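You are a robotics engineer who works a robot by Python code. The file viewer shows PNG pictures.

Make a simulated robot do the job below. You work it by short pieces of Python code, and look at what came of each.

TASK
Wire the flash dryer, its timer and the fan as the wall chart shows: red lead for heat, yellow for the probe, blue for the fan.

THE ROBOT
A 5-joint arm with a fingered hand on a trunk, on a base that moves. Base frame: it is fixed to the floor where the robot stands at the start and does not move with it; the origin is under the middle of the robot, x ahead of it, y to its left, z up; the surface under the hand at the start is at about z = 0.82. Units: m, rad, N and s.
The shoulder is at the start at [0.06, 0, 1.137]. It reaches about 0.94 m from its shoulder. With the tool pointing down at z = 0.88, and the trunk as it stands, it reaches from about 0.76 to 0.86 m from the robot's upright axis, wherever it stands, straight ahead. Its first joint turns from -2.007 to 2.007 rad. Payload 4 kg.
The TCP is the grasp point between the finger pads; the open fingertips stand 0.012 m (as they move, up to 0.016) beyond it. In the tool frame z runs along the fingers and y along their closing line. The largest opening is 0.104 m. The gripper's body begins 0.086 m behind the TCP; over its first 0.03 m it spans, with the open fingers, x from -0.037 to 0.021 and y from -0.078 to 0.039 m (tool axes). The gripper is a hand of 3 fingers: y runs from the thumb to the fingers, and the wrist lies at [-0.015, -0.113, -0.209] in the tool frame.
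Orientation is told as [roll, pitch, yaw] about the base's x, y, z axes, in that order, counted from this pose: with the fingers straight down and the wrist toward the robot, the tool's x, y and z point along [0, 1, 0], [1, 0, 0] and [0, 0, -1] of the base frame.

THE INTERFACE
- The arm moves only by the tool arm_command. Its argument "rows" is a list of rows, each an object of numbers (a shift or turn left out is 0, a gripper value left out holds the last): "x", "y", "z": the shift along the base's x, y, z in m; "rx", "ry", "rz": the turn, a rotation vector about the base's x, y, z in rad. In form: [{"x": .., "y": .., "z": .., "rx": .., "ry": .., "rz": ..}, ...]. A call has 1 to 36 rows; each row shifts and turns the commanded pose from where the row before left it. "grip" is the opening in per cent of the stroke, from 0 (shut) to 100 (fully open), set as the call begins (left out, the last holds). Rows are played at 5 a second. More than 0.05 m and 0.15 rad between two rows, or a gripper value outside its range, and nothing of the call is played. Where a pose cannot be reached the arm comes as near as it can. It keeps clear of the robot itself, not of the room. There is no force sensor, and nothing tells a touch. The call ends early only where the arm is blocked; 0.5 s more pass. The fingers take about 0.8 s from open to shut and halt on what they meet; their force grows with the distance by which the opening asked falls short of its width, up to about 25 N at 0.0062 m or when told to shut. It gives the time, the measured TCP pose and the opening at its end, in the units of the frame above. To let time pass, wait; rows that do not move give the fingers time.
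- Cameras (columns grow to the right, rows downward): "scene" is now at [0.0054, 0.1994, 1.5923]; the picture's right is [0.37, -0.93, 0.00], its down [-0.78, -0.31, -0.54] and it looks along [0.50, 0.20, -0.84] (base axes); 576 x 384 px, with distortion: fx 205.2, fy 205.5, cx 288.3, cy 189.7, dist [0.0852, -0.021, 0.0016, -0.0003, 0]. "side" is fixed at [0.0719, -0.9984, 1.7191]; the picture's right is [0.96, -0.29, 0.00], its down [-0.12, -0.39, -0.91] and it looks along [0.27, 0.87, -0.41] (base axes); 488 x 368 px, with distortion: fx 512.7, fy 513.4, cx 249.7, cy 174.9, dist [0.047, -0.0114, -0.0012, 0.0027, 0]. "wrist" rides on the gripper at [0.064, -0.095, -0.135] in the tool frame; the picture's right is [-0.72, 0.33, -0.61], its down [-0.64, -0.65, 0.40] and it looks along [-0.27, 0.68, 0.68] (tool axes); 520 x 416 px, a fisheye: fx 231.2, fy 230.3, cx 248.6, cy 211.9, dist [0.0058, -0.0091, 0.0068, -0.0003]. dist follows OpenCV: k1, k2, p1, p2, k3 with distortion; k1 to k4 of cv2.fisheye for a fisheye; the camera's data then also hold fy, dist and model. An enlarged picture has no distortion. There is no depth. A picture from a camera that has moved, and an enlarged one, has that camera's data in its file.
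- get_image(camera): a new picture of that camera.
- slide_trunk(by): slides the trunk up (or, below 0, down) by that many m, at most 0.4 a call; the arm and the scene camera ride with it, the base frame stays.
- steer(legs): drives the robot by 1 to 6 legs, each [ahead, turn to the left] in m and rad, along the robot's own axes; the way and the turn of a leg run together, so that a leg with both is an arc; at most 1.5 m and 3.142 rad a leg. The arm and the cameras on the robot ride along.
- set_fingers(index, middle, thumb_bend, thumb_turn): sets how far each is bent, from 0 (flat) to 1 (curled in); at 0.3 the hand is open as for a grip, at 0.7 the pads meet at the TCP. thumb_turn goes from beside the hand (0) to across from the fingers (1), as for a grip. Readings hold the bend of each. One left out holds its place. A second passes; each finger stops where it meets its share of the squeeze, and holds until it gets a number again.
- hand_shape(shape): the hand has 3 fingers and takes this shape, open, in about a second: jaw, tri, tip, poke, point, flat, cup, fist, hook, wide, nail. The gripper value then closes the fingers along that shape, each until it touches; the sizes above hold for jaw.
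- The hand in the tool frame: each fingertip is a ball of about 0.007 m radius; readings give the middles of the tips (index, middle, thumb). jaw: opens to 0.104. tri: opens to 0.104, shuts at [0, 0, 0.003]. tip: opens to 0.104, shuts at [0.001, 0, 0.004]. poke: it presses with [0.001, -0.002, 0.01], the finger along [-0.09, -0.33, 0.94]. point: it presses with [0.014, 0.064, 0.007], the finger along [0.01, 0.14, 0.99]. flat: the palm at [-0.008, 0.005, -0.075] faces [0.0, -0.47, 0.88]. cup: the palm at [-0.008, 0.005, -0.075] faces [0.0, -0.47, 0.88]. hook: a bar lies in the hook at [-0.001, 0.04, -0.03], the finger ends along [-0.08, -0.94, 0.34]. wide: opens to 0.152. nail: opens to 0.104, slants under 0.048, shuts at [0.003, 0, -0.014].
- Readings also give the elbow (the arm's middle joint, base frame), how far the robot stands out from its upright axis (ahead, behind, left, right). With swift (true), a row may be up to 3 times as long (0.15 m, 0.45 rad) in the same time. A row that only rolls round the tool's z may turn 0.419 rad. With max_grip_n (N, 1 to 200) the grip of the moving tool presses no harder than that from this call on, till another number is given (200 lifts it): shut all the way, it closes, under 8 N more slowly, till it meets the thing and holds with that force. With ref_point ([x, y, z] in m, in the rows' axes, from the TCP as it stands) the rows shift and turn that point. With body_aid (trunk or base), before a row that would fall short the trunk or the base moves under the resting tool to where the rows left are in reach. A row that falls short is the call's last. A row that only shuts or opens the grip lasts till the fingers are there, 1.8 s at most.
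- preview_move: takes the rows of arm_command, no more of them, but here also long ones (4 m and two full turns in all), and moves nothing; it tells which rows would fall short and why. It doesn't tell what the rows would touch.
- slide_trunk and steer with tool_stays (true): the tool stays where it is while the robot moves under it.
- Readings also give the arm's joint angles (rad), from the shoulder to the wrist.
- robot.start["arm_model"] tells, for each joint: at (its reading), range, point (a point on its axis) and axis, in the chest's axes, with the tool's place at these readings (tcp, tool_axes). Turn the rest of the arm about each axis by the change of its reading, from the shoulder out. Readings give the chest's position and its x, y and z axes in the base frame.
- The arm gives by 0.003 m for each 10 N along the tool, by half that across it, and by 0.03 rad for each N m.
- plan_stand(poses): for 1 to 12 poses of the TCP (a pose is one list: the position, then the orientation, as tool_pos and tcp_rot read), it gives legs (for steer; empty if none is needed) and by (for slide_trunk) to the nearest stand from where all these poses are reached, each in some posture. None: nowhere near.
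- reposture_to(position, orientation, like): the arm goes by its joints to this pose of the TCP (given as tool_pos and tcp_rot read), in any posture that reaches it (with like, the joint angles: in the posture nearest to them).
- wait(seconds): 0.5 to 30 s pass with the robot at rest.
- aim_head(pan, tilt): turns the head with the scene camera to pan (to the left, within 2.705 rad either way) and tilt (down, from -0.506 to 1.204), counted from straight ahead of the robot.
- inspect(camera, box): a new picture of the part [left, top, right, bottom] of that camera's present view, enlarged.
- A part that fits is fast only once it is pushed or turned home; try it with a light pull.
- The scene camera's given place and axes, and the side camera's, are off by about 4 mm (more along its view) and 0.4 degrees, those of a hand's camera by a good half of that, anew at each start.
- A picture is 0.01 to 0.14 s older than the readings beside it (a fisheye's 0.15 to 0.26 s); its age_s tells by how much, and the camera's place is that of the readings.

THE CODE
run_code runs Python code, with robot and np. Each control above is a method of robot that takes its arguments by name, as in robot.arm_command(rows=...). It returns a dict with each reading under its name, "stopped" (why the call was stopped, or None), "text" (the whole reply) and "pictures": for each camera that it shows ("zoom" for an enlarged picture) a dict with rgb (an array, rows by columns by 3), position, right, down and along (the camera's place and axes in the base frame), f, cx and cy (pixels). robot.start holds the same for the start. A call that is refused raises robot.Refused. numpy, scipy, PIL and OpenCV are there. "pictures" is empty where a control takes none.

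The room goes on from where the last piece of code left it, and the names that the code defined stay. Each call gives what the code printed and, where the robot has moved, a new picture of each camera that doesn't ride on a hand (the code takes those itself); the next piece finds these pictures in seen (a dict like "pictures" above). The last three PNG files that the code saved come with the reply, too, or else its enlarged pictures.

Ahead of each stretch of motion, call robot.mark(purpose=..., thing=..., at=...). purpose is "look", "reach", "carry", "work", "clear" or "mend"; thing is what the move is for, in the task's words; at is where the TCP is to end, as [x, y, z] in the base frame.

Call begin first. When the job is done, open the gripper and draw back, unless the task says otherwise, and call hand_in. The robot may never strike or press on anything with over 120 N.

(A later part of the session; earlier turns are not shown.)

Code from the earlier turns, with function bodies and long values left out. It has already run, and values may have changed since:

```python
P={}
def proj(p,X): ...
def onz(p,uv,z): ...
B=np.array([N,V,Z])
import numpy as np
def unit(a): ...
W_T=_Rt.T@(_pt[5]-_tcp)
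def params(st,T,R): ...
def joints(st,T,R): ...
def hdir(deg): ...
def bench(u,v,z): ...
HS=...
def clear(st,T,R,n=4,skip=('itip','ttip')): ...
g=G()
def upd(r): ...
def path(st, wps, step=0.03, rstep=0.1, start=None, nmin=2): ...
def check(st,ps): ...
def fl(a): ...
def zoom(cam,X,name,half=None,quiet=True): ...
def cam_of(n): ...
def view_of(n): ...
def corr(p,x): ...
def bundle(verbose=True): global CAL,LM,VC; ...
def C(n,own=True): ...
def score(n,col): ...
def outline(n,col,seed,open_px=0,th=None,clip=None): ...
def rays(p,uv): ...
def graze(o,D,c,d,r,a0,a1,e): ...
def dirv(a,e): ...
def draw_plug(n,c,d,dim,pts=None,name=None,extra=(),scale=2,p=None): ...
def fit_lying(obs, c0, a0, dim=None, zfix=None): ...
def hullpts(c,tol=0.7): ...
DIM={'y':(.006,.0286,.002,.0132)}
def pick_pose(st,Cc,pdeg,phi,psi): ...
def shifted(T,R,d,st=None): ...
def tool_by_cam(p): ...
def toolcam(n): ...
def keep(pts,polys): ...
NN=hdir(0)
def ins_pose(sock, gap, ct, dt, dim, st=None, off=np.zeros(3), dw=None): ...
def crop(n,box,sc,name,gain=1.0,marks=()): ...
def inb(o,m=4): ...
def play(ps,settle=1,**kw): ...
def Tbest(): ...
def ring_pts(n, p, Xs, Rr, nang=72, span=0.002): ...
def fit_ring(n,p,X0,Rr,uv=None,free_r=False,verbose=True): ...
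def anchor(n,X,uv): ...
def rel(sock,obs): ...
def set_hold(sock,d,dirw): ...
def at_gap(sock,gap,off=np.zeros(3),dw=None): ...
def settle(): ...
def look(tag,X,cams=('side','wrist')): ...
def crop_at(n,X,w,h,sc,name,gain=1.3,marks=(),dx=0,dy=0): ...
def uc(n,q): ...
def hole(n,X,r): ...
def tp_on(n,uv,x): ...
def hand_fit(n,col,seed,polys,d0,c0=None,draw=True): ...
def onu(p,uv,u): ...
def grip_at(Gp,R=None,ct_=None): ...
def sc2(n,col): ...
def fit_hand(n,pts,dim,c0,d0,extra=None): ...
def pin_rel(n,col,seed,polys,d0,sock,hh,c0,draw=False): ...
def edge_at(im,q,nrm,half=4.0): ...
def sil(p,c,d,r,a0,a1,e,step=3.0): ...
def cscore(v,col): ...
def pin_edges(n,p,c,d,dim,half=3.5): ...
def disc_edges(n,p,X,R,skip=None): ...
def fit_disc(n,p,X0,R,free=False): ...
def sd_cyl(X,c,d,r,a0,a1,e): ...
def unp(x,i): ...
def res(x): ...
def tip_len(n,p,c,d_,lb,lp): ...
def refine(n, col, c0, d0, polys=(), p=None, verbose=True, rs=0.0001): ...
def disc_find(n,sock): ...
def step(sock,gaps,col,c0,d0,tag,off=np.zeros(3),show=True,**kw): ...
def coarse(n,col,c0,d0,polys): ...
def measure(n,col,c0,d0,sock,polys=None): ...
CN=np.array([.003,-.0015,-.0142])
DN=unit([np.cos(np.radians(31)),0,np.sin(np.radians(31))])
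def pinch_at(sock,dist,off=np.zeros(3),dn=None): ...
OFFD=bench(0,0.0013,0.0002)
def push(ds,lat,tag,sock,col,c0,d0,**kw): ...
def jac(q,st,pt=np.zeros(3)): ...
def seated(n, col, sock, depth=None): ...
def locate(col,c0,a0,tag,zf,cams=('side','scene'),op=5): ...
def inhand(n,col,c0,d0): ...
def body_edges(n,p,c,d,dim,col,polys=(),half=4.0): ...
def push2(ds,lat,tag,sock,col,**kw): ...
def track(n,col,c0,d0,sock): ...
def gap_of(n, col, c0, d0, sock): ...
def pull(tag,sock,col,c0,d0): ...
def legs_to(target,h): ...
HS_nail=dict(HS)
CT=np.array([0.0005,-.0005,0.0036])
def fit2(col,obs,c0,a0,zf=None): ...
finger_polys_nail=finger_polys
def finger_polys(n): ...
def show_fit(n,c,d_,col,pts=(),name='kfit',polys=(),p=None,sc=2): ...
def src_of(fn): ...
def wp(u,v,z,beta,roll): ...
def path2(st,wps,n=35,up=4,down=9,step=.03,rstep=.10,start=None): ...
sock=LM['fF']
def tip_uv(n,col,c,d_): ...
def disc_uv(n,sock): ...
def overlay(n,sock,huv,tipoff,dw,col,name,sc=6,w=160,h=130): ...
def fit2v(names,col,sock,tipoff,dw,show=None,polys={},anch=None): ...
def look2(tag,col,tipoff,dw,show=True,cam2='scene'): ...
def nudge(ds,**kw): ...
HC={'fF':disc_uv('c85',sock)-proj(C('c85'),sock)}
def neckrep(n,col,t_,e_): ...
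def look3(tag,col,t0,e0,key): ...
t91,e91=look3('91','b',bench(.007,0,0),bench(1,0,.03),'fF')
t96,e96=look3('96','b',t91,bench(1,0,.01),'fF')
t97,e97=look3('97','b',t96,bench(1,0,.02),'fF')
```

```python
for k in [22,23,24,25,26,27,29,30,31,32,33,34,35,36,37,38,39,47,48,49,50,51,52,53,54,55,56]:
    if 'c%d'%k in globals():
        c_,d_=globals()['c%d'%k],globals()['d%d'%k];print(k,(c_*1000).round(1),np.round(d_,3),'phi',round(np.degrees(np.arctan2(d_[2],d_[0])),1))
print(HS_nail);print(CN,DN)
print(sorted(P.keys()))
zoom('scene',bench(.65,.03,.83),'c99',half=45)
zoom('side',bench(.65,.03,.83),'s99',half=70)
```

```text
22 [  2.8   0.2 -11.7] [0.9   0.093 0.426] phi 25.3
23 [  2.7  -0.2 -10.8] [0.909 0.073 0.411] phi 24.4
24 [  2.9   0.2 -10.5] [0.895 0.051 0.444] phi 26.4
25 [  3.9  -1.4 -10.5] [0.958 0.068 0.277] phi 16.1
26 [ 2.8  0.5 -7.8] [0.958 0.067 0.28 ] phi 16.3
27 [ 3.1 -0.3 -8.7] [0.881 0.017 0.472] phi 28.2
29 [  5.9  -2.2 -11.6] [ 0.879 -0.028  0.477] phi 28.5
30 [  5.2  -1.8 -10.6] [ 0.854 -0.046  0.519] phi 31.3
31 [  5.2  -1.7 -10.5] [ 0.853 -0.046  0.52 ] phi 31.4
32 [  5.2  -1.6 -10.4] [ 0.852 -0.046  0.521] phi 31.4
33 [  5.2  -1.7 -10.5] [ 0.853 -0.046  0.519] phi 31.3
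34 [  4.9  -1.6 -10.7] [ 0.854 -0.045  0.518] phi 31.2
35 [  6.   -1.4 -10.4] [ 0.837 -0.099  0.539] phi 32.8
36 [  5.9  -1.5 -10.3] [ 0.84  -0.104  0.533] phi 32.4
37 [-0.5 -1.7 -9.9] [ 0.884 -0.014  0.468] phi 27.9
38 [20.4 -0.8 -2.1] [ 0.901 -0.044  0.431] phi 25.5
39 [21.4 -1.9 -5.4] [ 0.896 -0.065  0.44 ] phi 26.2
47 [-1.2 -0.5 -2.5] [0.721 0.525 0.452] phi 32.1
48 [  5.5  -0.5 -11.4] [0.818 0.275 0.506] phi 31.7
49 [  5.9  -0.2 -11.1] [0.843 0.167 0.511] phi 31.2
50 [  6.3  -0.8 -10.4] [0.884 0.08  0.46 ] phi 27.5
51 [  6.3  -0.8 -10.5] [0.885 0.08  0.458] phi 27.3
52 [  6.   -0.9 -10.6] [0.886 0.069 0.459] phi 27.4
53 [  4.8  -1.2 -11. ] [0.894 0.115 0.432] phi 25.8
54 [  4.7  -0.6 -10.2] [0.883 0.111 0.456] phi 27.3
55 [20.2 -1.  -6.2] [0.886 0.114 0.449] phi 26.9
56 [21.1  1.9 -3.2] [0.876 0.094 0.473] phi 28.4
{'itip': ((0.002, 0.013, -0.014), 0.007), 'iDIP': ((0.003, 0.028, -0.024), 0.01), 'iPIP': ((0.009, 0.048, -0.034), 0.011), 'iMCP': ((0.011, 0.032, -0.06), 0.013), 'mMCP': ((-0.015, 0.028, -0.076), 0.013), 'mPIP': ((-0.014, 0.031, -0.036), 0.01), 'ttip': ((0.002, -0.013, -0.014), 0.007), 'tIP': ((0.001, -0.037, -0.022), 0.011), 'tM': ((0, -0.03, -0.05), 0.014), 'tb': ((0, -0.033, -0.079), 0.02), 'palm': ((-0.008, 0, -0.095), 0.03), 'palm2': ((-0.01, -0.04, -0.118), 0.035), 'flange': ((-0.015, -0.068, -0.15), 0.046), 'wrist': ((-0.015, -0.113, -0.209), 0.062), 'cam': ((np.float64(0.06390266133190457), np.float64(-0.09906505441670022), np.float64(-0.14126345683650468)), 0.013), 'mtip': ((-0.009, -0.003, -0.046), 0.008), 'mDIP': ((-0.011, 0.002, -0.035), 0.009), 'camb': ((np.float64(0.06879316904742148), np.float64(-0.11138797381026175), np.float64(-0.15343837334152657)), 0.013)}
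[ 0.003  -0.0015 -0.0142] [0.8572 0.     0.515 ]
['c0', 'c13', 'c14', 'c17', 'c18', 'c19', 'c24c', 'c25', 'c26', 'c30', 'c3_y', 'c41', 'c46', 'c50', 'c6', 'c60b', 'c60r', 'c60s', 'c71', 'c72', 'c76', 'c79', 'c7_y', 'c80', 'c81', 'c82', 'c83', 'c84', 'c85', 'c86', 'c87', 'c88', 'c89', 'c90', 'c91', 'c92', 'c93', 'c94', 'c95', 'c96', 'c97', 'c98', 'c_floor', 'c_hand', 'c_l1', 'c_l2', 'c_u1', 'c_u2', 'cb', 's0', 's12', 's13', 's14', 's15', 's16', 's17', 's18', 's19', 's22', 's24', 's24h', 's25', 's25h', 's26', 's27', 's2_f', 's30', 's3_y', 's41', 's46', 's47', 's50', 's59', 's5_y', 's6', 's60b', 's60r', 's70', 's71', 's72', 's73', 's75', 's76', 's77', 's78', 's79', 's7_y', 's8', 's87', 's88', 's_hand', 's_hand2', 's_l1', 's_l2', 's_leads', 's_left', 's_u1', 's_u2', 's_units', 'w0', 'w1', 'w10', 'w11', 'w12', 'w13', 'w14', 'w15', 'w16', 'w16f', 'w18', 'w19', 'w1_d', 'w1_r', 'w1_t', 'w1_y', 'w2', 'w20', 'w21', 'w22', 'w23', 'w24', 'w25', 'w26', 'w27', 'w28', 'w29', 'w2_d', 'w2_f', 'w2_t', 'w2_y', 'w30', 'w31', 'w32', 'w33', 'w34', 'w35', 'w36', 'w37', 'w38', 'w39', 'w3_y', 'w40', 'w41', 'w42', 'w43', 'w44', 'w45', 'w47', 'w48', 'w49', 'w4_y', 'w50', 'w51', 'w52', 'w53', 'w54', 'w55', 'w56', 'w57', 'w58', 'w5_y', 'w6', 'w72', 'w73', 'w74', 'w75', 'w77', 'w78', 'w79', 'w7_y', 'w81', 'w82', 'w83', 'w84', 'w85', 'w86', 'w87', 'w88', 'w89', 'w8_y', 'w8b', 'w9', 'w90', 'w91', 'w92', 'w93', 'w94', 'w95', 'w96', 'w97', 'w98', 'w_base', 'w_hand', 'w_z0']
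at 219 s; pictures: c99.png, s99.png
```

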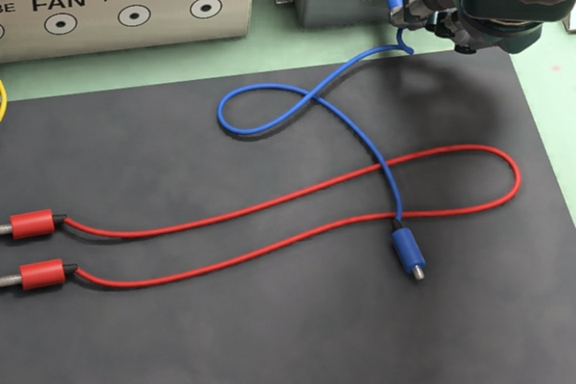

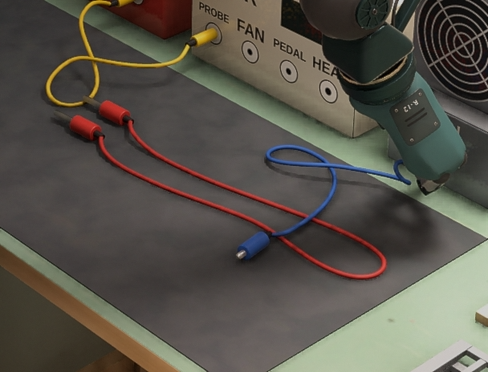

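View /workdir/runs/start0/w53.png

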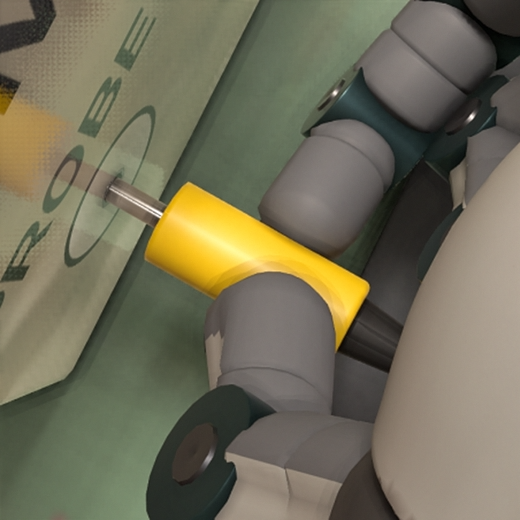

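View /workdir/runs/start0/s24h.png

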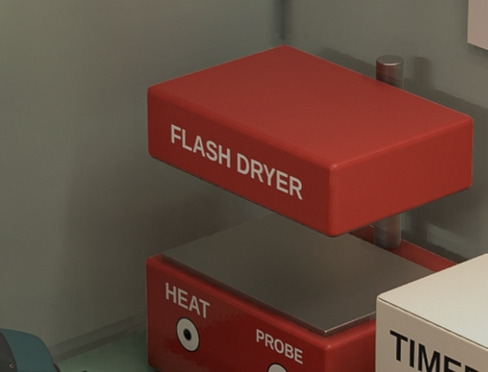

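View /workdir/runs/start0/s47.png

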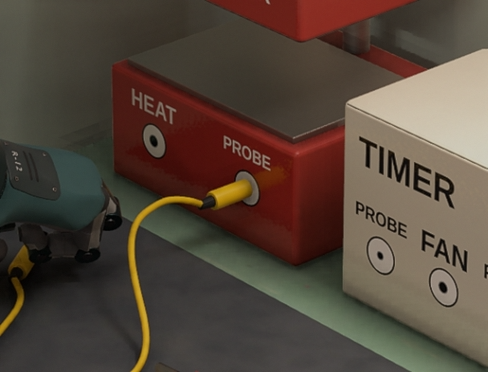

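```python
X0=onz(C('c99'),(408,250),.829) if True else None
print(B@X0)
xb1n=locate('b',X0,-165,'100',.8289)
for n in ('c100','s100'):
    show_fit(n,xb1n[:3],dirv(xb1n[3],xb1n[4]),'b',name='k'+n,p=C(n))
```

```text
[ 0.5911 -0.0395  0.829 ]
fit [ 0.5908 -0.039   0.8302] [-172.143    -0.7943    0.0066    0.0292] med res mm 0.09662638626768781
at 219 s; pictures: c100.png, kc100.png, ks100.png
```

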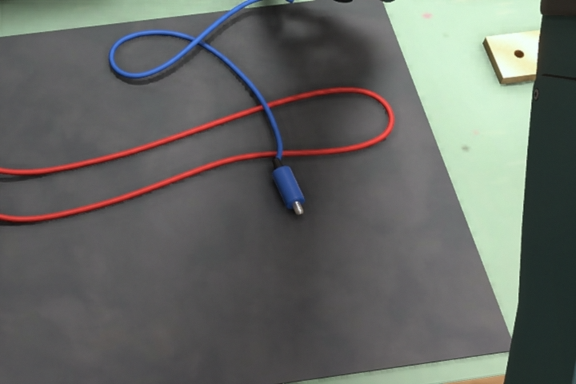

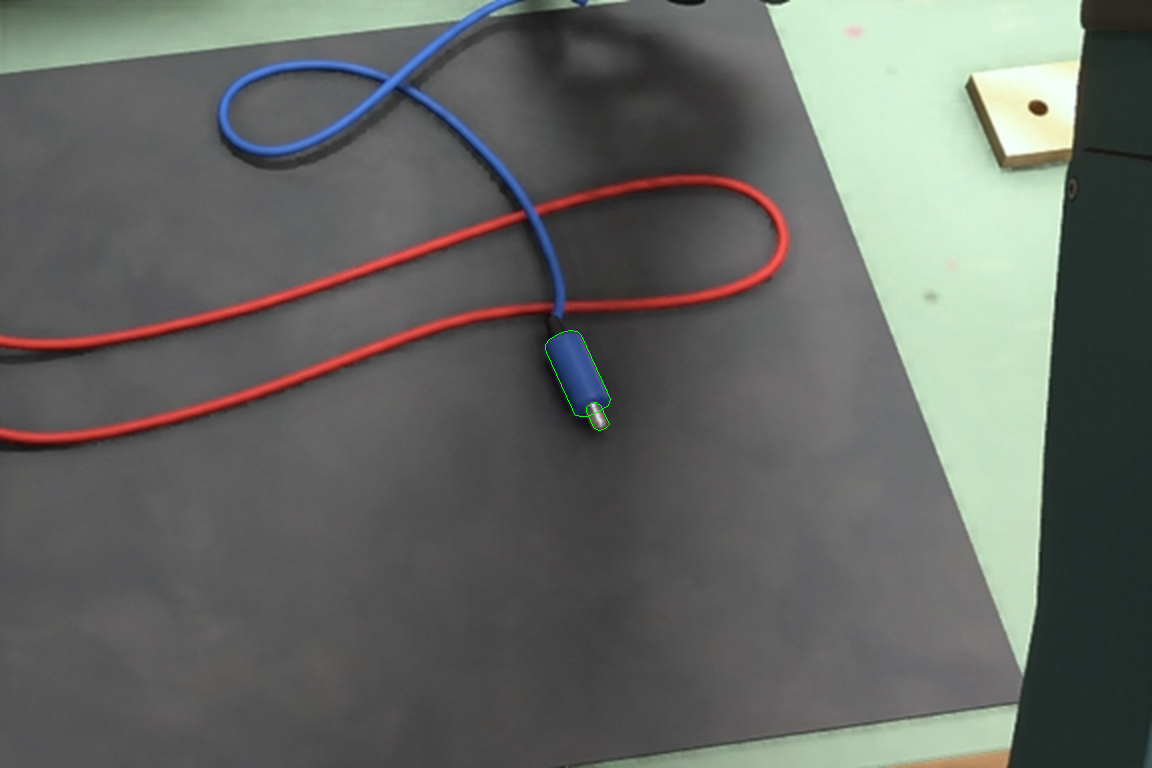

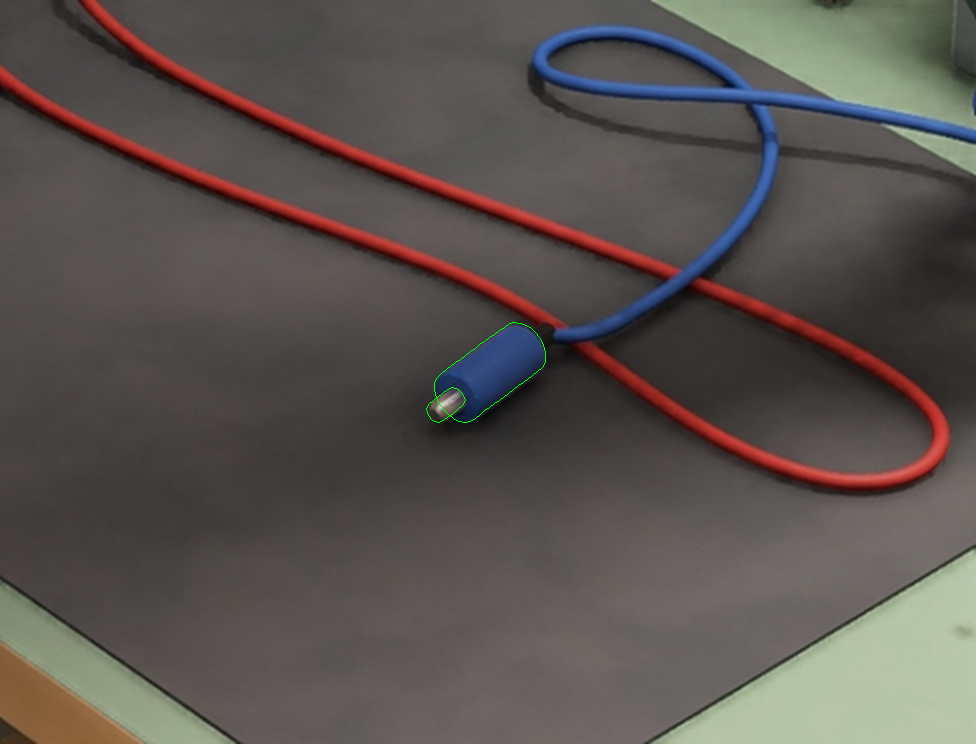

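```python
HS_tipshape=dict(HS);HS.clear();HS.update(HS_nail);finger_polys_tip=finger_polys
CT_tip=CT.copy();CT=CN.copy()
cb=xb1n[:3].copy();cb[2]=.8289;cb+=bench(0,.0012,0)
for phi in (25,30,33):
  for psi in (0,-10,-15,-20):
    Cc=cb.copy();Cc[2]=.830+.018*np.sin(np.radians(-psi))
    T_,R_,a_=pick_pose(g.st,Cc,-150,phi,psi);print(phi,psi,round(a_,1),np.round(params(g.st,T_,R_)[:3],2),clear(g.st,T_,R_,3))
Cc=cb+bench(-.028,0,.001)
for phi in (28,30,33):
    T_,R_,a_=pick_pose(g.st,Cc,-130,phi,0);print('end',phi,round(a_,1),np.round(params(g.st,T_,R_)[:3],2),clear(g.st,T_,R_,4))
# red lead near the plug
for uv in [(380,338),(440,318),(500,309),(556,307),(620,305),(700,298),(760,275),(400,250),(530,213),(620,190)]:
    print((B@onz(C('c100'),(uv[0]/2,uv[1]/2),.8247)).round(4),end=' ')
print()
for uv in [(556,320),(562,290),(550,245),(520,190),(470,135),(405,88),(330,66),(250,75),(222,115),(270,152),(350,115)]:
    print((B@onz(C('c100'),(uv[0]/2,uv[1]/2),.827)).round(4),end=' ')
print()
DN30=unit([.866,0,.5])
for phi in (25,30,35,40):
    dt_=np.array([np.cos(np.radians(phi)),0,np.sin(np.radians(phi))]);T_,R_=ins_pose(LM['tF'],-.003,CN+dt_*.004,dt_,DIM['b'],off=OFFD)
    q,E_=joints(g.st,T_,R_);W_=T_+R_@W_T;o=C('c100')['position'];dd=unit(LM['tF']-.01*NN-o);o2=C('s100')['position'];d2=unit(LM['tF']-.01*NN-o2)
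    f=lambda o,dd:sorted((round(float(np.linalg.norm(np.cross(X-o,dd))-r_),3),k) for k,X,r_ in [(k,T_+R_@np.array(c),r_) for k,(c,r_) in HS.items()]+[('fore',E_+(W_-E_)*t,.055) for t in np.linspace(0,.9,6)])[:3]
    print(phi,'psi',round(np.degrees(np.arcsin((B@R_)[2,1])),1),np.round(q,2),clear(g.st,T_,R_,3),'head',f(o,dd),'side',f(o2,d2))
```

```text
25 0 -122.6 [ 0.37  3.9  -2.48] [(0.003, 'tIP', 'table'), (0.0067, 'iDIP', 'table'), (0.0104, 'mPIP', 'table')]
25 -10 -129.0 [ 0.37  3.76 -2.33] [(0.0045, 'iDIP', 'table'), (0.0077, 'mPIP', 'table'), (0.0115, 'iPIP', 'table')]
25 -15 -133.7 [ 0.37  3.69 -2.24] [(0.0034, 'iDIP', 'table'), (0.0062, 'mPIP', 'table'), (0.0084, 'iPIP', 'table')]
25 -20 -139.8 [ 0.37  3.62 -2.11] [(0.0022, 'iDIP', 'table'), (0.0047, 'mPIP', 'table'), (0.0053, 'iPIP', 'table')]
30 0 -126.7 [ 0.37  3.95 -2.38] [(0.0026, 'tIP', 'table'), (0.0053, 'wrist', 'fantop'), (0.0063, 'iDIP', 'table')]
30 -10 -133.3 [ 0.37  3.81 -2.22] [(0.0042, 'iDIP', 'table'), (0.0055, 'mPIP', 'table'), (0.0112, 'iPIP', 'table')]
30 -15 -137.8 [ 0.37  3.74 -2.12] [(0.003, 'iDIP', 'table'), (0.0041, 'mPIP', 'table'), (0.0081, 'iPIP', 'table')]
30 -20 -143.6 [ 0.37  3.69 -2.  ] [(0.0018, 'iDIP', 'table'), (0.0026, 'mPIP', 'table'), (0.005, 'iPIP', 'table')]
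33 0 -129.0 [ 0.37  3.98 -2.32] [(-0.0007, 'wrist', 'fantop'), (0.0023, 'tIP', 'table'), (0.006, 'iDIP', 'table')]
33 -10 -135.4 [ 0.37  3.84 -2.16] [(0.0039, 'iDIP', 'table'), (0.0042, 'mPIP', 'table'), (0.0109, 'iPIP', 'table')]
33 -15 -139.9 [ 0.37  3.78 -2.06] [(0.0028, 'iDIP', 'table'), (0.0028, 'mPIP', 'table'), (0.0078, 'iPIP', 'table')]
33 -20 -145.4 [ 0.37  3.72 -1.95] [(0.0013, 'mPIP', 'table'), (0.0016, 'iDIP', 'table'), (0.0047, 'iPIP', 'table')]
end 28 -125.4 [ 0.36  3.93 -2.42] [(0.0026, 'tIP', 'table'), (0.0064, 'iDIP', 'table'), (0.009, 'mPIP', 'table'), (0.0105, 'mDIP', 'table')]
end 30 -127.0 [ 0.36  3.95 -2.38] [(0.0025, 'tIP', 'table'), (0.0062, 'iDIP', 'table'), (0.0081, 'mPIP', 'table'), (0.0097, 'mDIP', 'table')]
end 33 -129.2 [ 0.37  3.98 -2.32] [(0.0022, 'tIP', 'table'), (0.0059, 'iDIP', 'table'), (0.0067, 'mPIP', 'table'), (0.0085, 'mDIP', 'table')]
[0.6182 0.0264 0.8247] [0.6234 0.0028 0.8247] [ 0.624  -0.0198  0.8247] [ 0.6218 -0.0404  0.8247] [ 0.6193 -0.0639  0.8247] [ 0.6179 -0.0939  0.8247] [ 0.6244 -0.1188  0.8247] [0.6547 0.0109 0.8247] [ 0.6638 -0.0412  0.8247] [ 0.6691 -0.0776  0.8247] 
[ 0.6151 -0.0383  0.827 ] [ 0.6274 -0.0437  0.827 ] [ 0.6473 -0.0443  0.827 ] [ 0.6731 -0.0393  0.827 ] [ 0.7009 -0.0266  0.827 ] [ 0.7265 -0.0068  0.827 ] [0.7413 0.0199 0.827 ] [0.7415 0.0517 0.827 ] [0.7241 0.0659 0.827 ] [0.7042 0.0509 0.827 ] [0.7169 0.0171 0.827 ] 
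25 psi -44.6 [-0.48  0.84  0.    1.71  0.    0.23  2.09] [(0.0078, 'iPIP', 'table'), (0.0146, 'iDIP', 'table'), (0.0151, 'mPIP', 'table')] head [(-0.01, 'tM'), (-0.005, 'flange'), (-0.001, 'wrist')] side [(-0.021, 'palm'), (0.008, 'mtip'), (0.01, 'itip')]
30 psi -47.0 [-0.49  0.84  0.    1.76  0.    0.12  2.16] [(0.0055, 'iPIP', 'table'), (0.0123, 'mPIP', 'table'), (0.0132, 'iDIP', 'table')] head [(-0.011, 'tM'), (-0.009, 'wrist'), (-0.008, 'flange')] side [(-0.019, 'palm'), (0.011, 'itip'), (0.011, 'mtip')]
35 psi -49.9 [-0.49  0.83  0.    1.81  0.    0.01  2.24] [(0.0028, 'iPIP', 'table'), (0.0093, 'mPIP', 'table'), (0.0116, 'iDIP', 'table')] head [(-0.013, 'wrist'), (-0.01, 'tM'), (-0.007, 'flange')] side [(-0.013, 'palm'), (0.011, 'itip'), (0.011, 'palm2')]
40 psi -53.1 [-0.49  0.84  0.    1.85  0.   -0.1   2.32] [(-0.0002, 'iPIP', 'table'), (0.0064, 'mPIP', 'table'), (0.0099, 'iDIP', 'table')] head [(-0.012, 'wrist'), (-0.007, 'tM'), (-0.004, 'flange')] side [(-0.006, 'palm'), (0.01, 'ttip'), (0.011, 'itip')]
at 219 s; pictures: none, as the robot has not moved
```

```python
Cc=cb-.002*hdir(-172);Cc[2]=.830+.021*np.sin(np.radians(14))
Tg,Rg,a_=pick_pose(g.st,Cc,-150,28,-14);print(a_,B@Tg)
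Tr,Rr_=shifted(g.Tc,g.Rc,-g.Rc[:,2]*.05+bench(-.012,0,0))
robot.mark(purpose='clear',thing='blue lead, plug in the fan socket',at=[float(x) for x in Tr])
upd(robot.arm_command(rows=[dict(x=0.,y=0.,z=0.)],grip=21))
play(path(g.st,[(Tr,Rr_)],step=.014),settle=0)
robot.mark(purpose='reach',thing='blue lead, plug for the timer',at=[float(x) for x in Tg])
upd(robot.hand_shape(shape='nail'));sync_=None
zoom('wrist',sock-.015*NN,'w101',half=36);zoom('scene',sock-.015*NN,'c101',half=12)
Th,Rh=shifted(Tg,Rg,np.array([0,0,.02]))
wps=[wp(.675,-.07,.915,2.85,.9),wp(.62,-.045,.905,3.3,-.9),wp(.594,-.037,.868,3.66,-2.0),(Th,Rh)]
ps=path2(g.st,wps,n=30,up=3,down=7,step=.02);check(g.st,ps)
for T_,R_ in ps[::5]+[ps[-1]]: print((B@T_).round(3),clear(g.st,T_,R_,1))
t101,e101=fit2v(['w101','c101'],'b',sock,t97,NN,'k101c',anch={'c101':proj(C('c101'),sock)+HC['fF']})
```

```text
-135.20885070024283 [ 0.5912 -0.0417  0.8212]
t 222.1 stopped None | tcp(bench) [ 0.7203 -0.101   0.9009] w 0.0215 tips [[-0.0004, 0.0172, 0.0038], [-0.0102, -0.0032, -0.047], [0.0003, -0.0188, 0.0031]] bend [0.61, 0.93, 0.62, 1.0] q [0.026, 0.606, 0.0, 1.998, 0.0, 0.113, 1.662] chestz 1.1363
  off the aim: pos [-0.0004  0.0008 -0.0002] rot [-0.0029 -0.002   0.0065]
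35 rows; least clearance (0.0241, 'iDIP', 'table') joint margins [1.7443 0.8486 0.5579 0.7796 0.815 ]
[ 0.719 -0.101  0.902] [(0.0613, 'iPIP', 'board')]
[ 0.684 -0.075  0.914] [(0.0699, 'iPIP', 'board')]
[ 0.657 -0.062  0.914] [(0.0783, 'iPIP', 'fan')]
[ 0.638 -0.053  0.911] [(0.0778, 'iPIP', 'table')]
[ 0.621 -0.046  0.905] [(0.0659, 'iPIP', 'table')]
[ 0.603 -0.038  0.892] [(0.0589, 'iPIP', 'table')]
[ 0.593 -0.038  0.862] [(0.0423, 'iDIP', 'table')]
[ 0.591 -0.042  0.841] [(0.0241, 'iDIP', 'table')]
two views: tip-hole mm [ 8.7  -0.02  0.28] front-panel [0.1  0.14 0.08] dir [ 0.9996 -0.0185  0.0228] r 6.87 {'w101': 164, 'c101': 46}
at 223 s; pictures: scene, side, w101.png, c101.png, k101c.png
```

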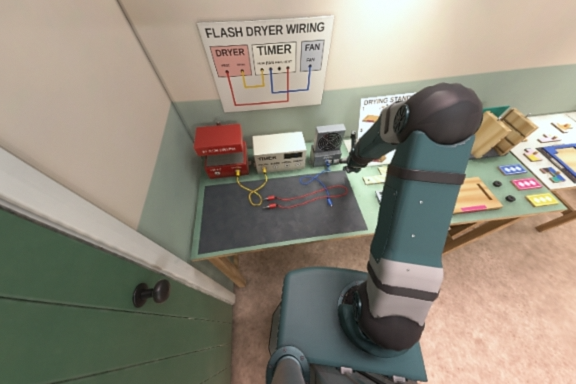

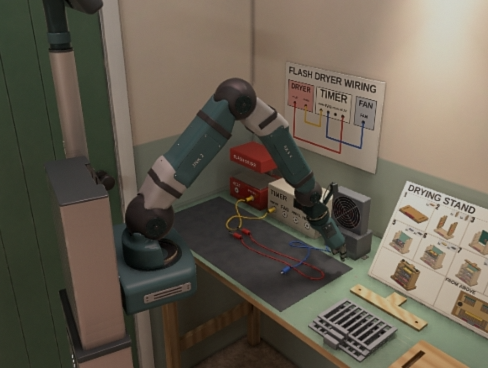

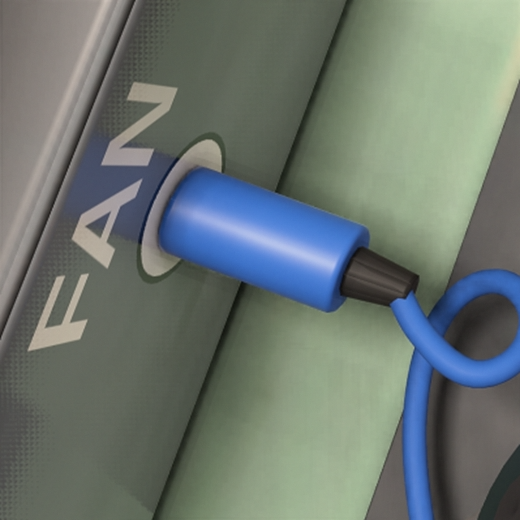

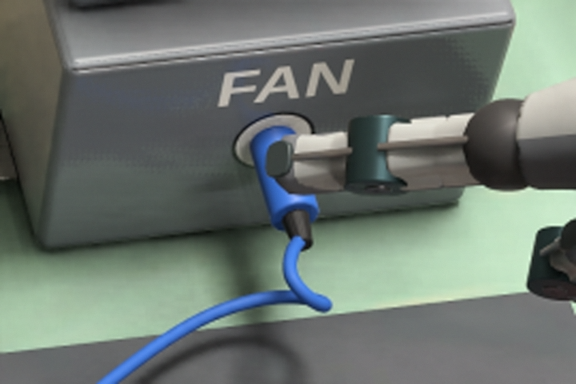

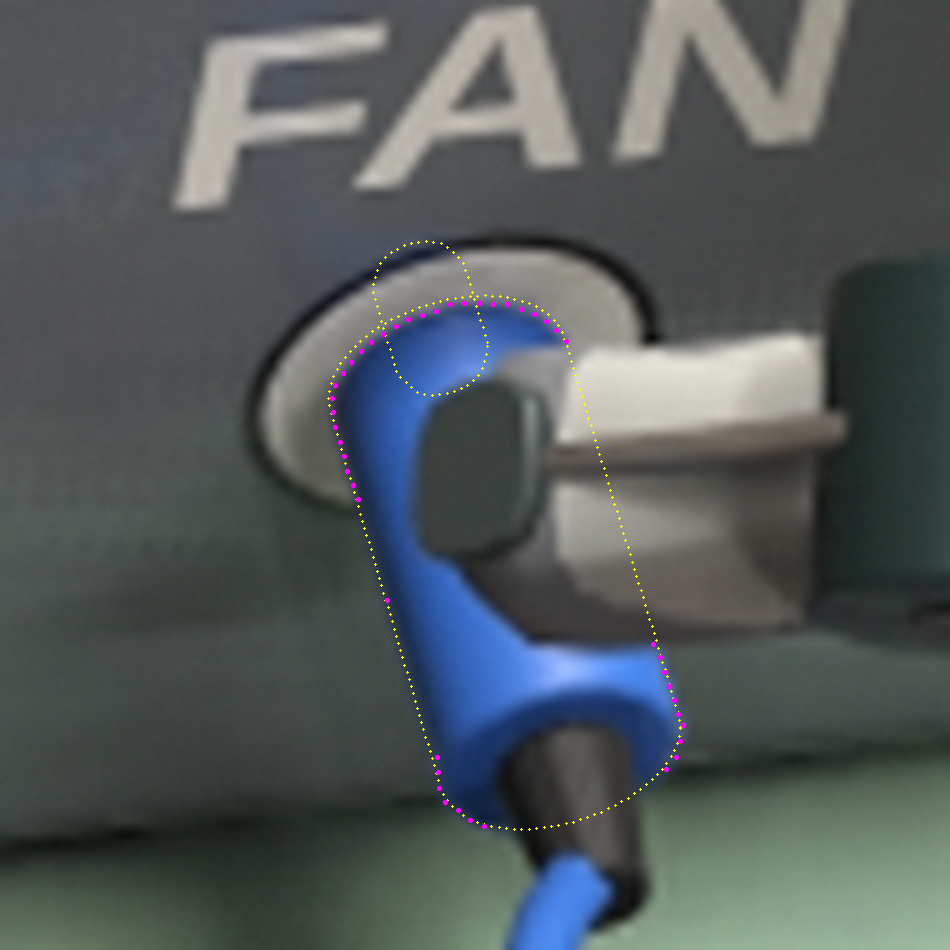

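```python
finger_polys=finger_polys_nail
play(ps,settle=0,grip=28);settle()
print(g.r['fingertips'],g.r['gripper_width'])
zoom('wrist',cb,'w102',half=56);zoom('side',cb,'s102',half=24);zoom('scene',cb,'c102',half=16)
```

```text
t 232.7 stopped None | tcp(bench) [ 0.5908 -0.0413  0.8412] w 0.0298 tips [[0.0017, 0.0215, -0.0133], [-0.008, -0.0037, -0.0467], [0.0027, -0.0216, -0.0155]] bend [0.7, 0.93, 0.5, 1.0] q [-0.199, 0.944, 0.0, 1.566, 0.0, 1.22, -2.187] chestz 1.1363
  off the aim: pos [-0.0004  0.0004  0.    ] rot [-0.0008 -0.003   0.002 ]
[[0.0017, 0.0215, -0.0133], [-0.008, -0.0037, -0.0467], [0.0027, -0.0216, -0.0155]] 0.0298
at 233 s; pictures: scene, side, w102.png, s102.png, c102.png
```

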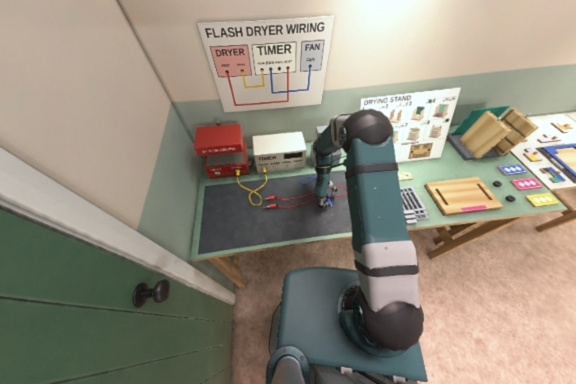

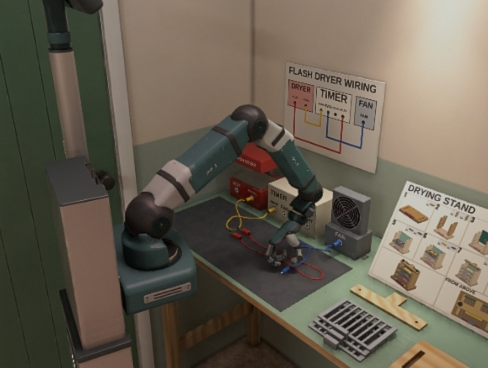

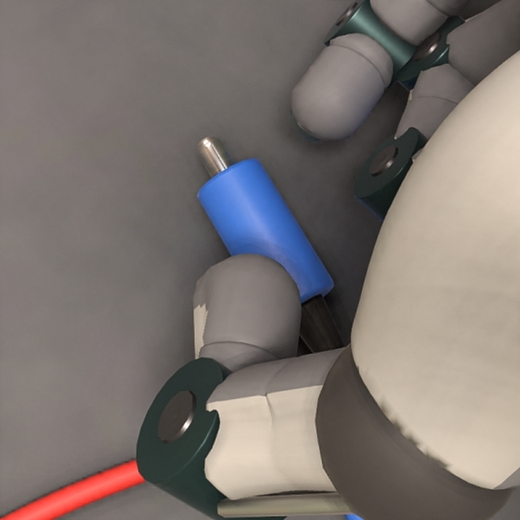

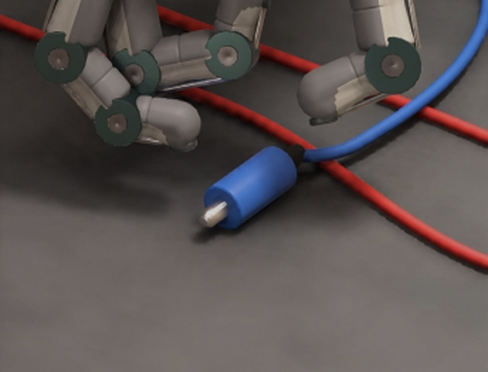

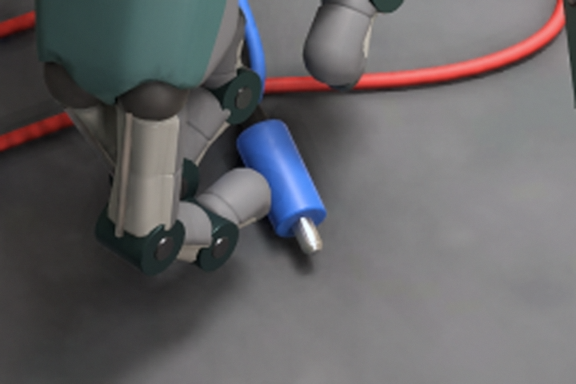

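```python
zoom('wrist',cb,'w103',half=36)
n='w103';Tq,Rq=tool_by_cam(P[n]);c0=Rq.T@(cb-Tq);d0=Rq.T@hdir(-172)
c103,d103=inhand(n,'b',c0,d0);c103,d103,pts=refine(n,'b',c103,d103,finger_polys(n))
cw=Tq+Rq@c103;o=P[n]['position'];cw2=o+(cw-o)*(.829-o[2])/(cw[2]-o[2]);print(B@cw,B@cw2,B@cb,np.degrees(np.arctan2(*(B@Rq@d103)[[1,0]])))
Tb,Rb=Tbest();t=np.array(g.r['fingertips']);print('tips',[B@(Tb+Rb@x) for x in (t[0],t[2])],[B@(Tq+Rq@x) for x in (t[0],t[2])],B@(Tb-g.Tc),B@(Tq-g.Tc))
show_fit(n,c103,d103,'b',pts,'k103',finger_polys(n))
```

```text
w103 c [-0.0087  0.0057  0.0068] d [0.7734 0.5847 0.2448] phi 17.6 skew 35.8 r 6.86 n 161 res mm 0.008 tip [0.0087 0.0188 0.0123]
  deeper -18.7 ahead 0.1 tips to axis [24.7, 34.8] world dir [-0.9907 -0.1361 -0.003 ]
w103 c [-0.0087  0.0057  0.0068] d [0.7721 0.5858 0.2465] phi 17.7 skew 35.9 r 6.86 n 162 res mm 0.007 tip [0.0087 0.0189 0.0124]
[ 0.5936 -0.036   0.8309] [ 0.5932 -0.0356  0.829 ] [ 0.5908 -0.0378  0.8289] -172.04857398374654
tips [array([ 0.5776, -0.0208,  0.8483]), array([ 0.6068, -0.0498,  0.8612])] [array([ 0.579 , -0.0211,  0.849 ]), array([ 0.6082, -0.0501,  0.8619])] [-0.0001  0.0007  0.0002] [0.0014 0.0003 0.0009]
at 233 s; pictures: w103.png, k103.png
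```

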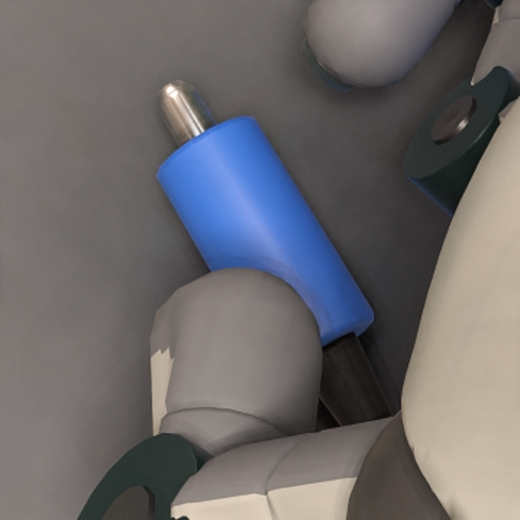

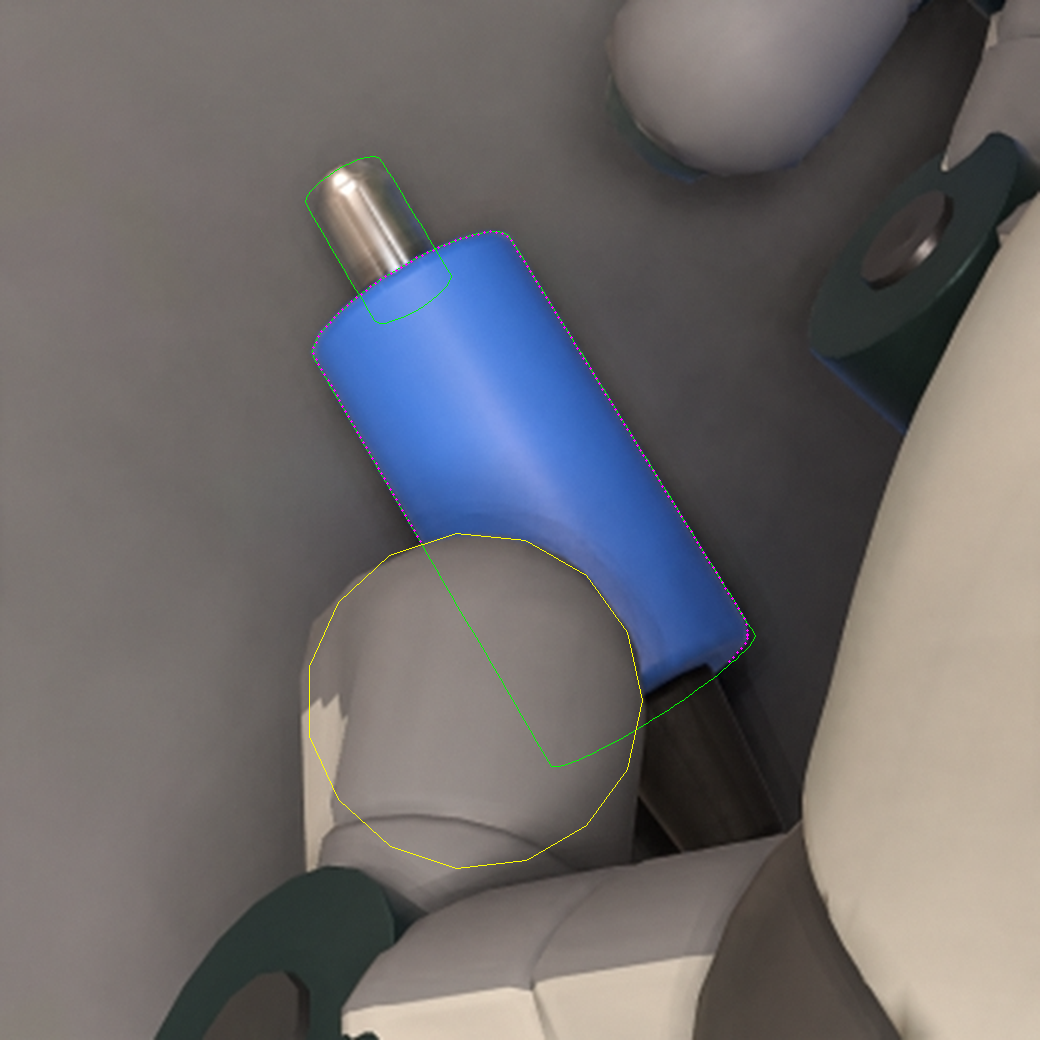

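```python
T_,R_=g.Tc.copy(),g.Rc.copy();dd=hdir(8)*.003
play([shifted(T_,R_,dd*f+np.array([0,0,-z_])) for f,z_ in ((.4,.005),(.8,.011),(1,.0155),(1,.018))],settle=0)
upd(robot.arm_command(rows=[dict(x=0.,y=0.,z=0.)],grip=0,max_grip_n=4));settle()
print(g.r['fingertips'],g.r['gripper_width'])
zoom('wrist',cb,'w104',half=44);zoom('side',cb,'s104',half=16)
n='w104';Tq,Rq=tool_by_cam(P[n]);c0=Rq.T@(cb+bench(.002,.002,0)-Tq);d0=Rq.T@hdir(-150)
c104,d104=inhand(n,'b',c0,d0);print(B@(Tq+Rq@c104))
Tb,Rb=Tbest();t=np.array(g.r['fingertips']);print('tips',[B@(Tb+Rb@x) for x in (t[0],t[2])])
```

```text
t 234.2 stopped None | tcp(bench) [ 0.5931 -0.0406  0.8249] w 0.0298 tips [[0.0017, 0.0215, -0.0133], [-0.008, -0.0037, -0.0467], [0.0027, -0.0216, -0.0155]] bend [0.7, 0.93, 0.5, 1.0] q [-0.201, 0.988, 0.0, 1.538, 0.0, 1.204, -2.185] chestz 1.1363
  off the aim: pos [-0.0011  0.0007  0.0017] rot [-0.0022 -0.0044  0.0006]
[[0.0046, 0.0095, -0.014], [-0.0089, -0.0041, -0.053], [0.0041, -0.0139, -0.0148]] 0.009
w104 c [ 0.0027  0.0008 -0.005 ] d [0.8414 0.4435 0.3087] phi 20.1 skew 26.3 r 6.86 n 129 res mm 0.011 tip [0.0217 0.0108 0.0019]
  deeper -8.2 ahead 2.9 tips to axis [12.3, 15.6] world dir [-0.9536 -0.3009  0.008 ]
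[ 0.5936 -0.0395  0.8303]
tips [array([ 0.5872, -0.0304,  0.8361]), array([ 0.6037, -0.0458,  0.8424])]
at 236 s; pictures: scene, side, w104.png, s104.png
```

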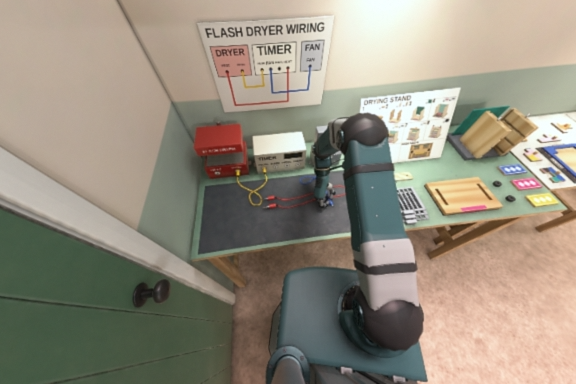

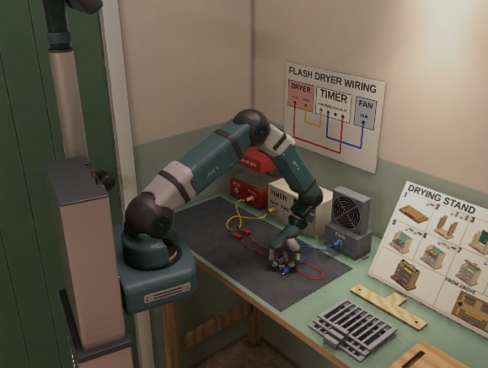

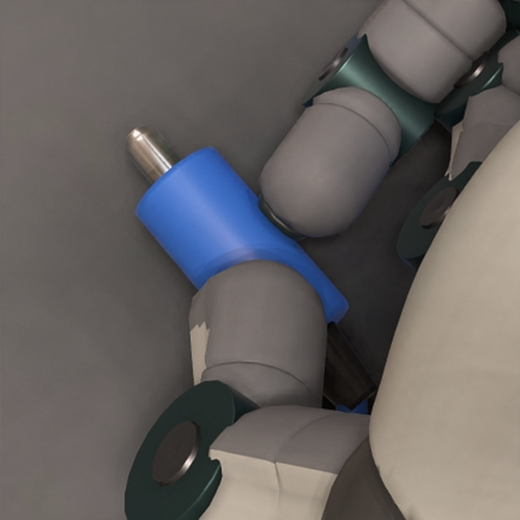

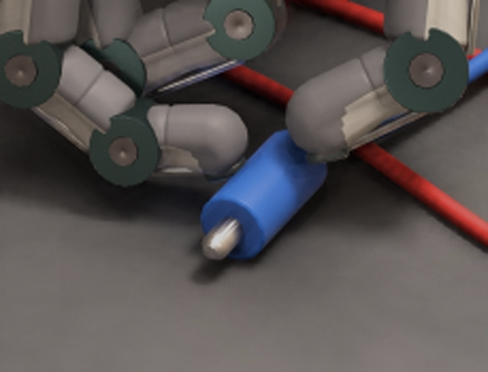

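```python
robot.mark(purpose='reach',thing='blue lead, plug for the timer',at=[float(x) for x in bench(.563,-.022,.818)])
ti,tt=np.array([.002,.018,-.0137]),np.array([.003,-.018,-.015])
P0=g.Tc+g.Rc@CN;print(B@P0)
def low_pose(uv,psi,zi,phi=29):
    Cc=bench(uv[0],uv[1],.832)
    for _ in range(2):
        T_,R_,a_=pick_pose(g.st,Cc,-135,phi,psi);h=min((T_+R_@ti)[2],(T_+R_@tt)[2]);Cc[2]+=zi-h
    T_,R_,a_=pick_pose(g.st,Cc,-135,phi,psi);print(psi,round(a_,1),'tips',(T_+R_@ti)[2].round(4),(T_+R_@tt)[2].round(4),clear(g.st,T_,R_,3));return T_,R_
u0,v0=(B@P0)[:2];dv_=np.array([np.cos(np.radians(152)),np.sin(np.radians(152))])
W1=low_pose(np.array([u0,v0])+dv_*.001,-9,.8305);W2=low_pose(np.array([u0,v0])+dv_*.02,-6,.830);W3=low_pose(np.array([u0,v0])+dv_*.036,.5,.8293)
ps=[(g.Tc,g.Rc)]+path(g.st,[W1,W2,W3],step=.007,rstep=.06);print(len(ps))
play(ps,settle=0,grip=20);settle()
print(g.r['fingertips'],g.r['gripper_width'])
X=g.T+g.R@CN
zoom('wrist',X,'w105',half=48);zoom('side',X,'s105',half=20);zoom('scene',X,'c105',half=16)
```

```text
[ 0.5957 -0.0371  0.8371]
-9 -131.3 tips 0.8305 0.8377 [(0.0061, 'iDIP', 'table'), (0.0079, 'mPIP', 'table'), (0.0126, 'tIP', 'table')]
-6 -128.0 tips 0.83 0.8354 [(0.0062, 'iDIP', 'table'), (0.0081, 'mPIP', 'table'), (0.0093, 'tIP', 'table')]
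0.5 -123.1 tips 0.8293 0.8306 [(0.0024, 'tIP', 'table'), (0.0067, 'iDIP', 'table'), (0.009, 'mPIP', 'table')]
11
t 239.2 stopped None | tcp(bench) [ 0.5609 -0.0217  0.8161] w 0.0214 tips [[0.0028, 0.0178, -0.014], [-0.0092, -0.0041, -0.0473], [0.0019, -0.0182, -0.0147]] bend [0.72, 0.93, 0.5, 1.0] q [-0.239, 1.061, 0.0, 1.51, 0.0, 1.372, -2.403] chestz 1.1367
  off the aim: pos [ 0.0007  0.0012 -0.0001] rot [ 0.0011 -0.004  -0.0008]
[[0.0028, 0.0178, -0.014], [-0.0092, -0.0041, -0.0473], [0.0019, -0.0182, -0.0147]] 0.0214
at 240 s; pictures: scene, side, w105.png, s105.png, c105.png
```

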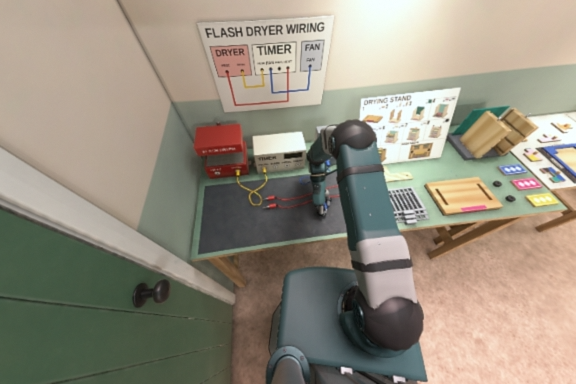

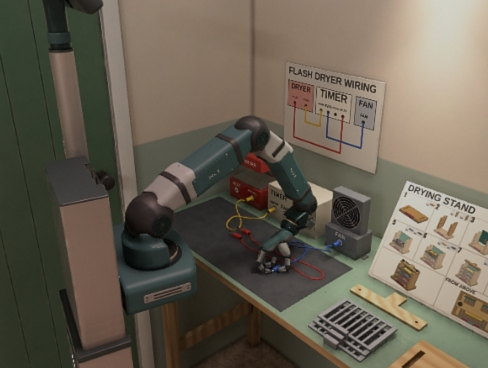

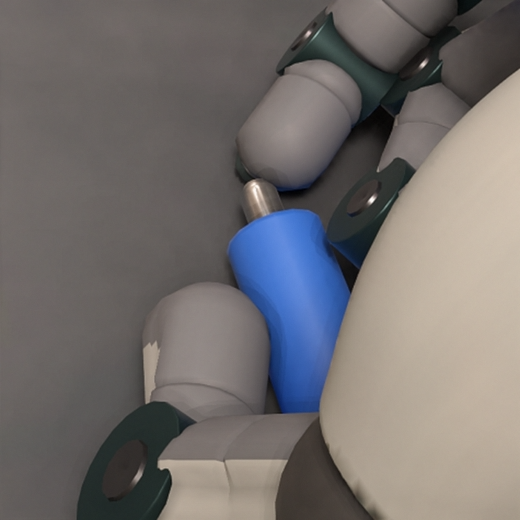

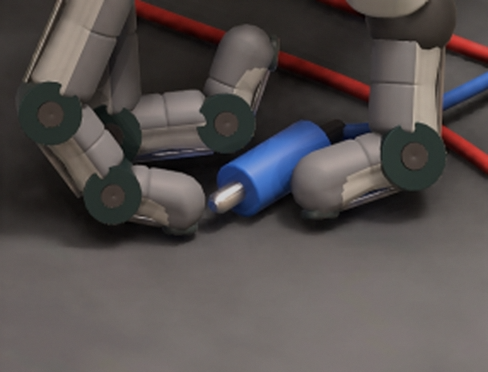

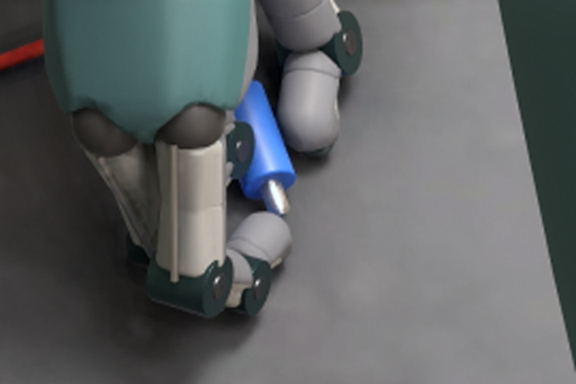

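```python
n='w105';Tq,Rq=tool_by_cam(P[n]);p=C(n)
A_=onz(p,(258,185),.829);B_=onz(p,(305,410),.829);print(B@A_,B@B_);dw=unit(A_-B_);c0w=A_-dw*.0222
pl=[[(0,283),(235,283),(270,320),(272,520),(0,520)],[(325,235),(350,290),(318,420),(270,415),(270,520),(520,520),(520,150),(400,150)]]
c,d_,pts=refine(n,'b',Rq.T@(c0w-Tq),Rq.T@dw,pl)
cw=Tq+Rq@c;o=P[n]['position'];cw2=o+(cw-o)*(.829-o[2])/(cw[2]-o[2]);print(B@cw,B@cw2,np.degrees(np.arctan2(*(B@Rq@d_)[[1,0]])))
t=np.array(g.r['fingertips']);print('tips',[B@(Tq+Rq@x) for x in (t[0],t[2])])
show_fit(n,c,d_,'b',pts,'k105',pl)
zoom('side',bench(.65,0,.83),'s106',half=50)
```

```text
[ 0.5553 -0.014   0.829 ] [ 0.5896 -0.0165  0.829 ]
w105 c [-0.0081 -0.008  -0.0209] d [0.4175 0.8859 0.2022] phi 25.8 skew 62.4 r 6.87 n 7 res mm 0.181 tip [ 0.0014  0.012  -0.0164]
[ 0.5775 -0.0131  0.8299] [ 0.577  -0.0128  0.829 ] 174.50593502895066
tips [array([ 0.5489, -0.0098,  0.8292]), array([ 0.5796, -0.0285,  0.8293])]
at 240 s; pictures: k105.png, s106.png
```

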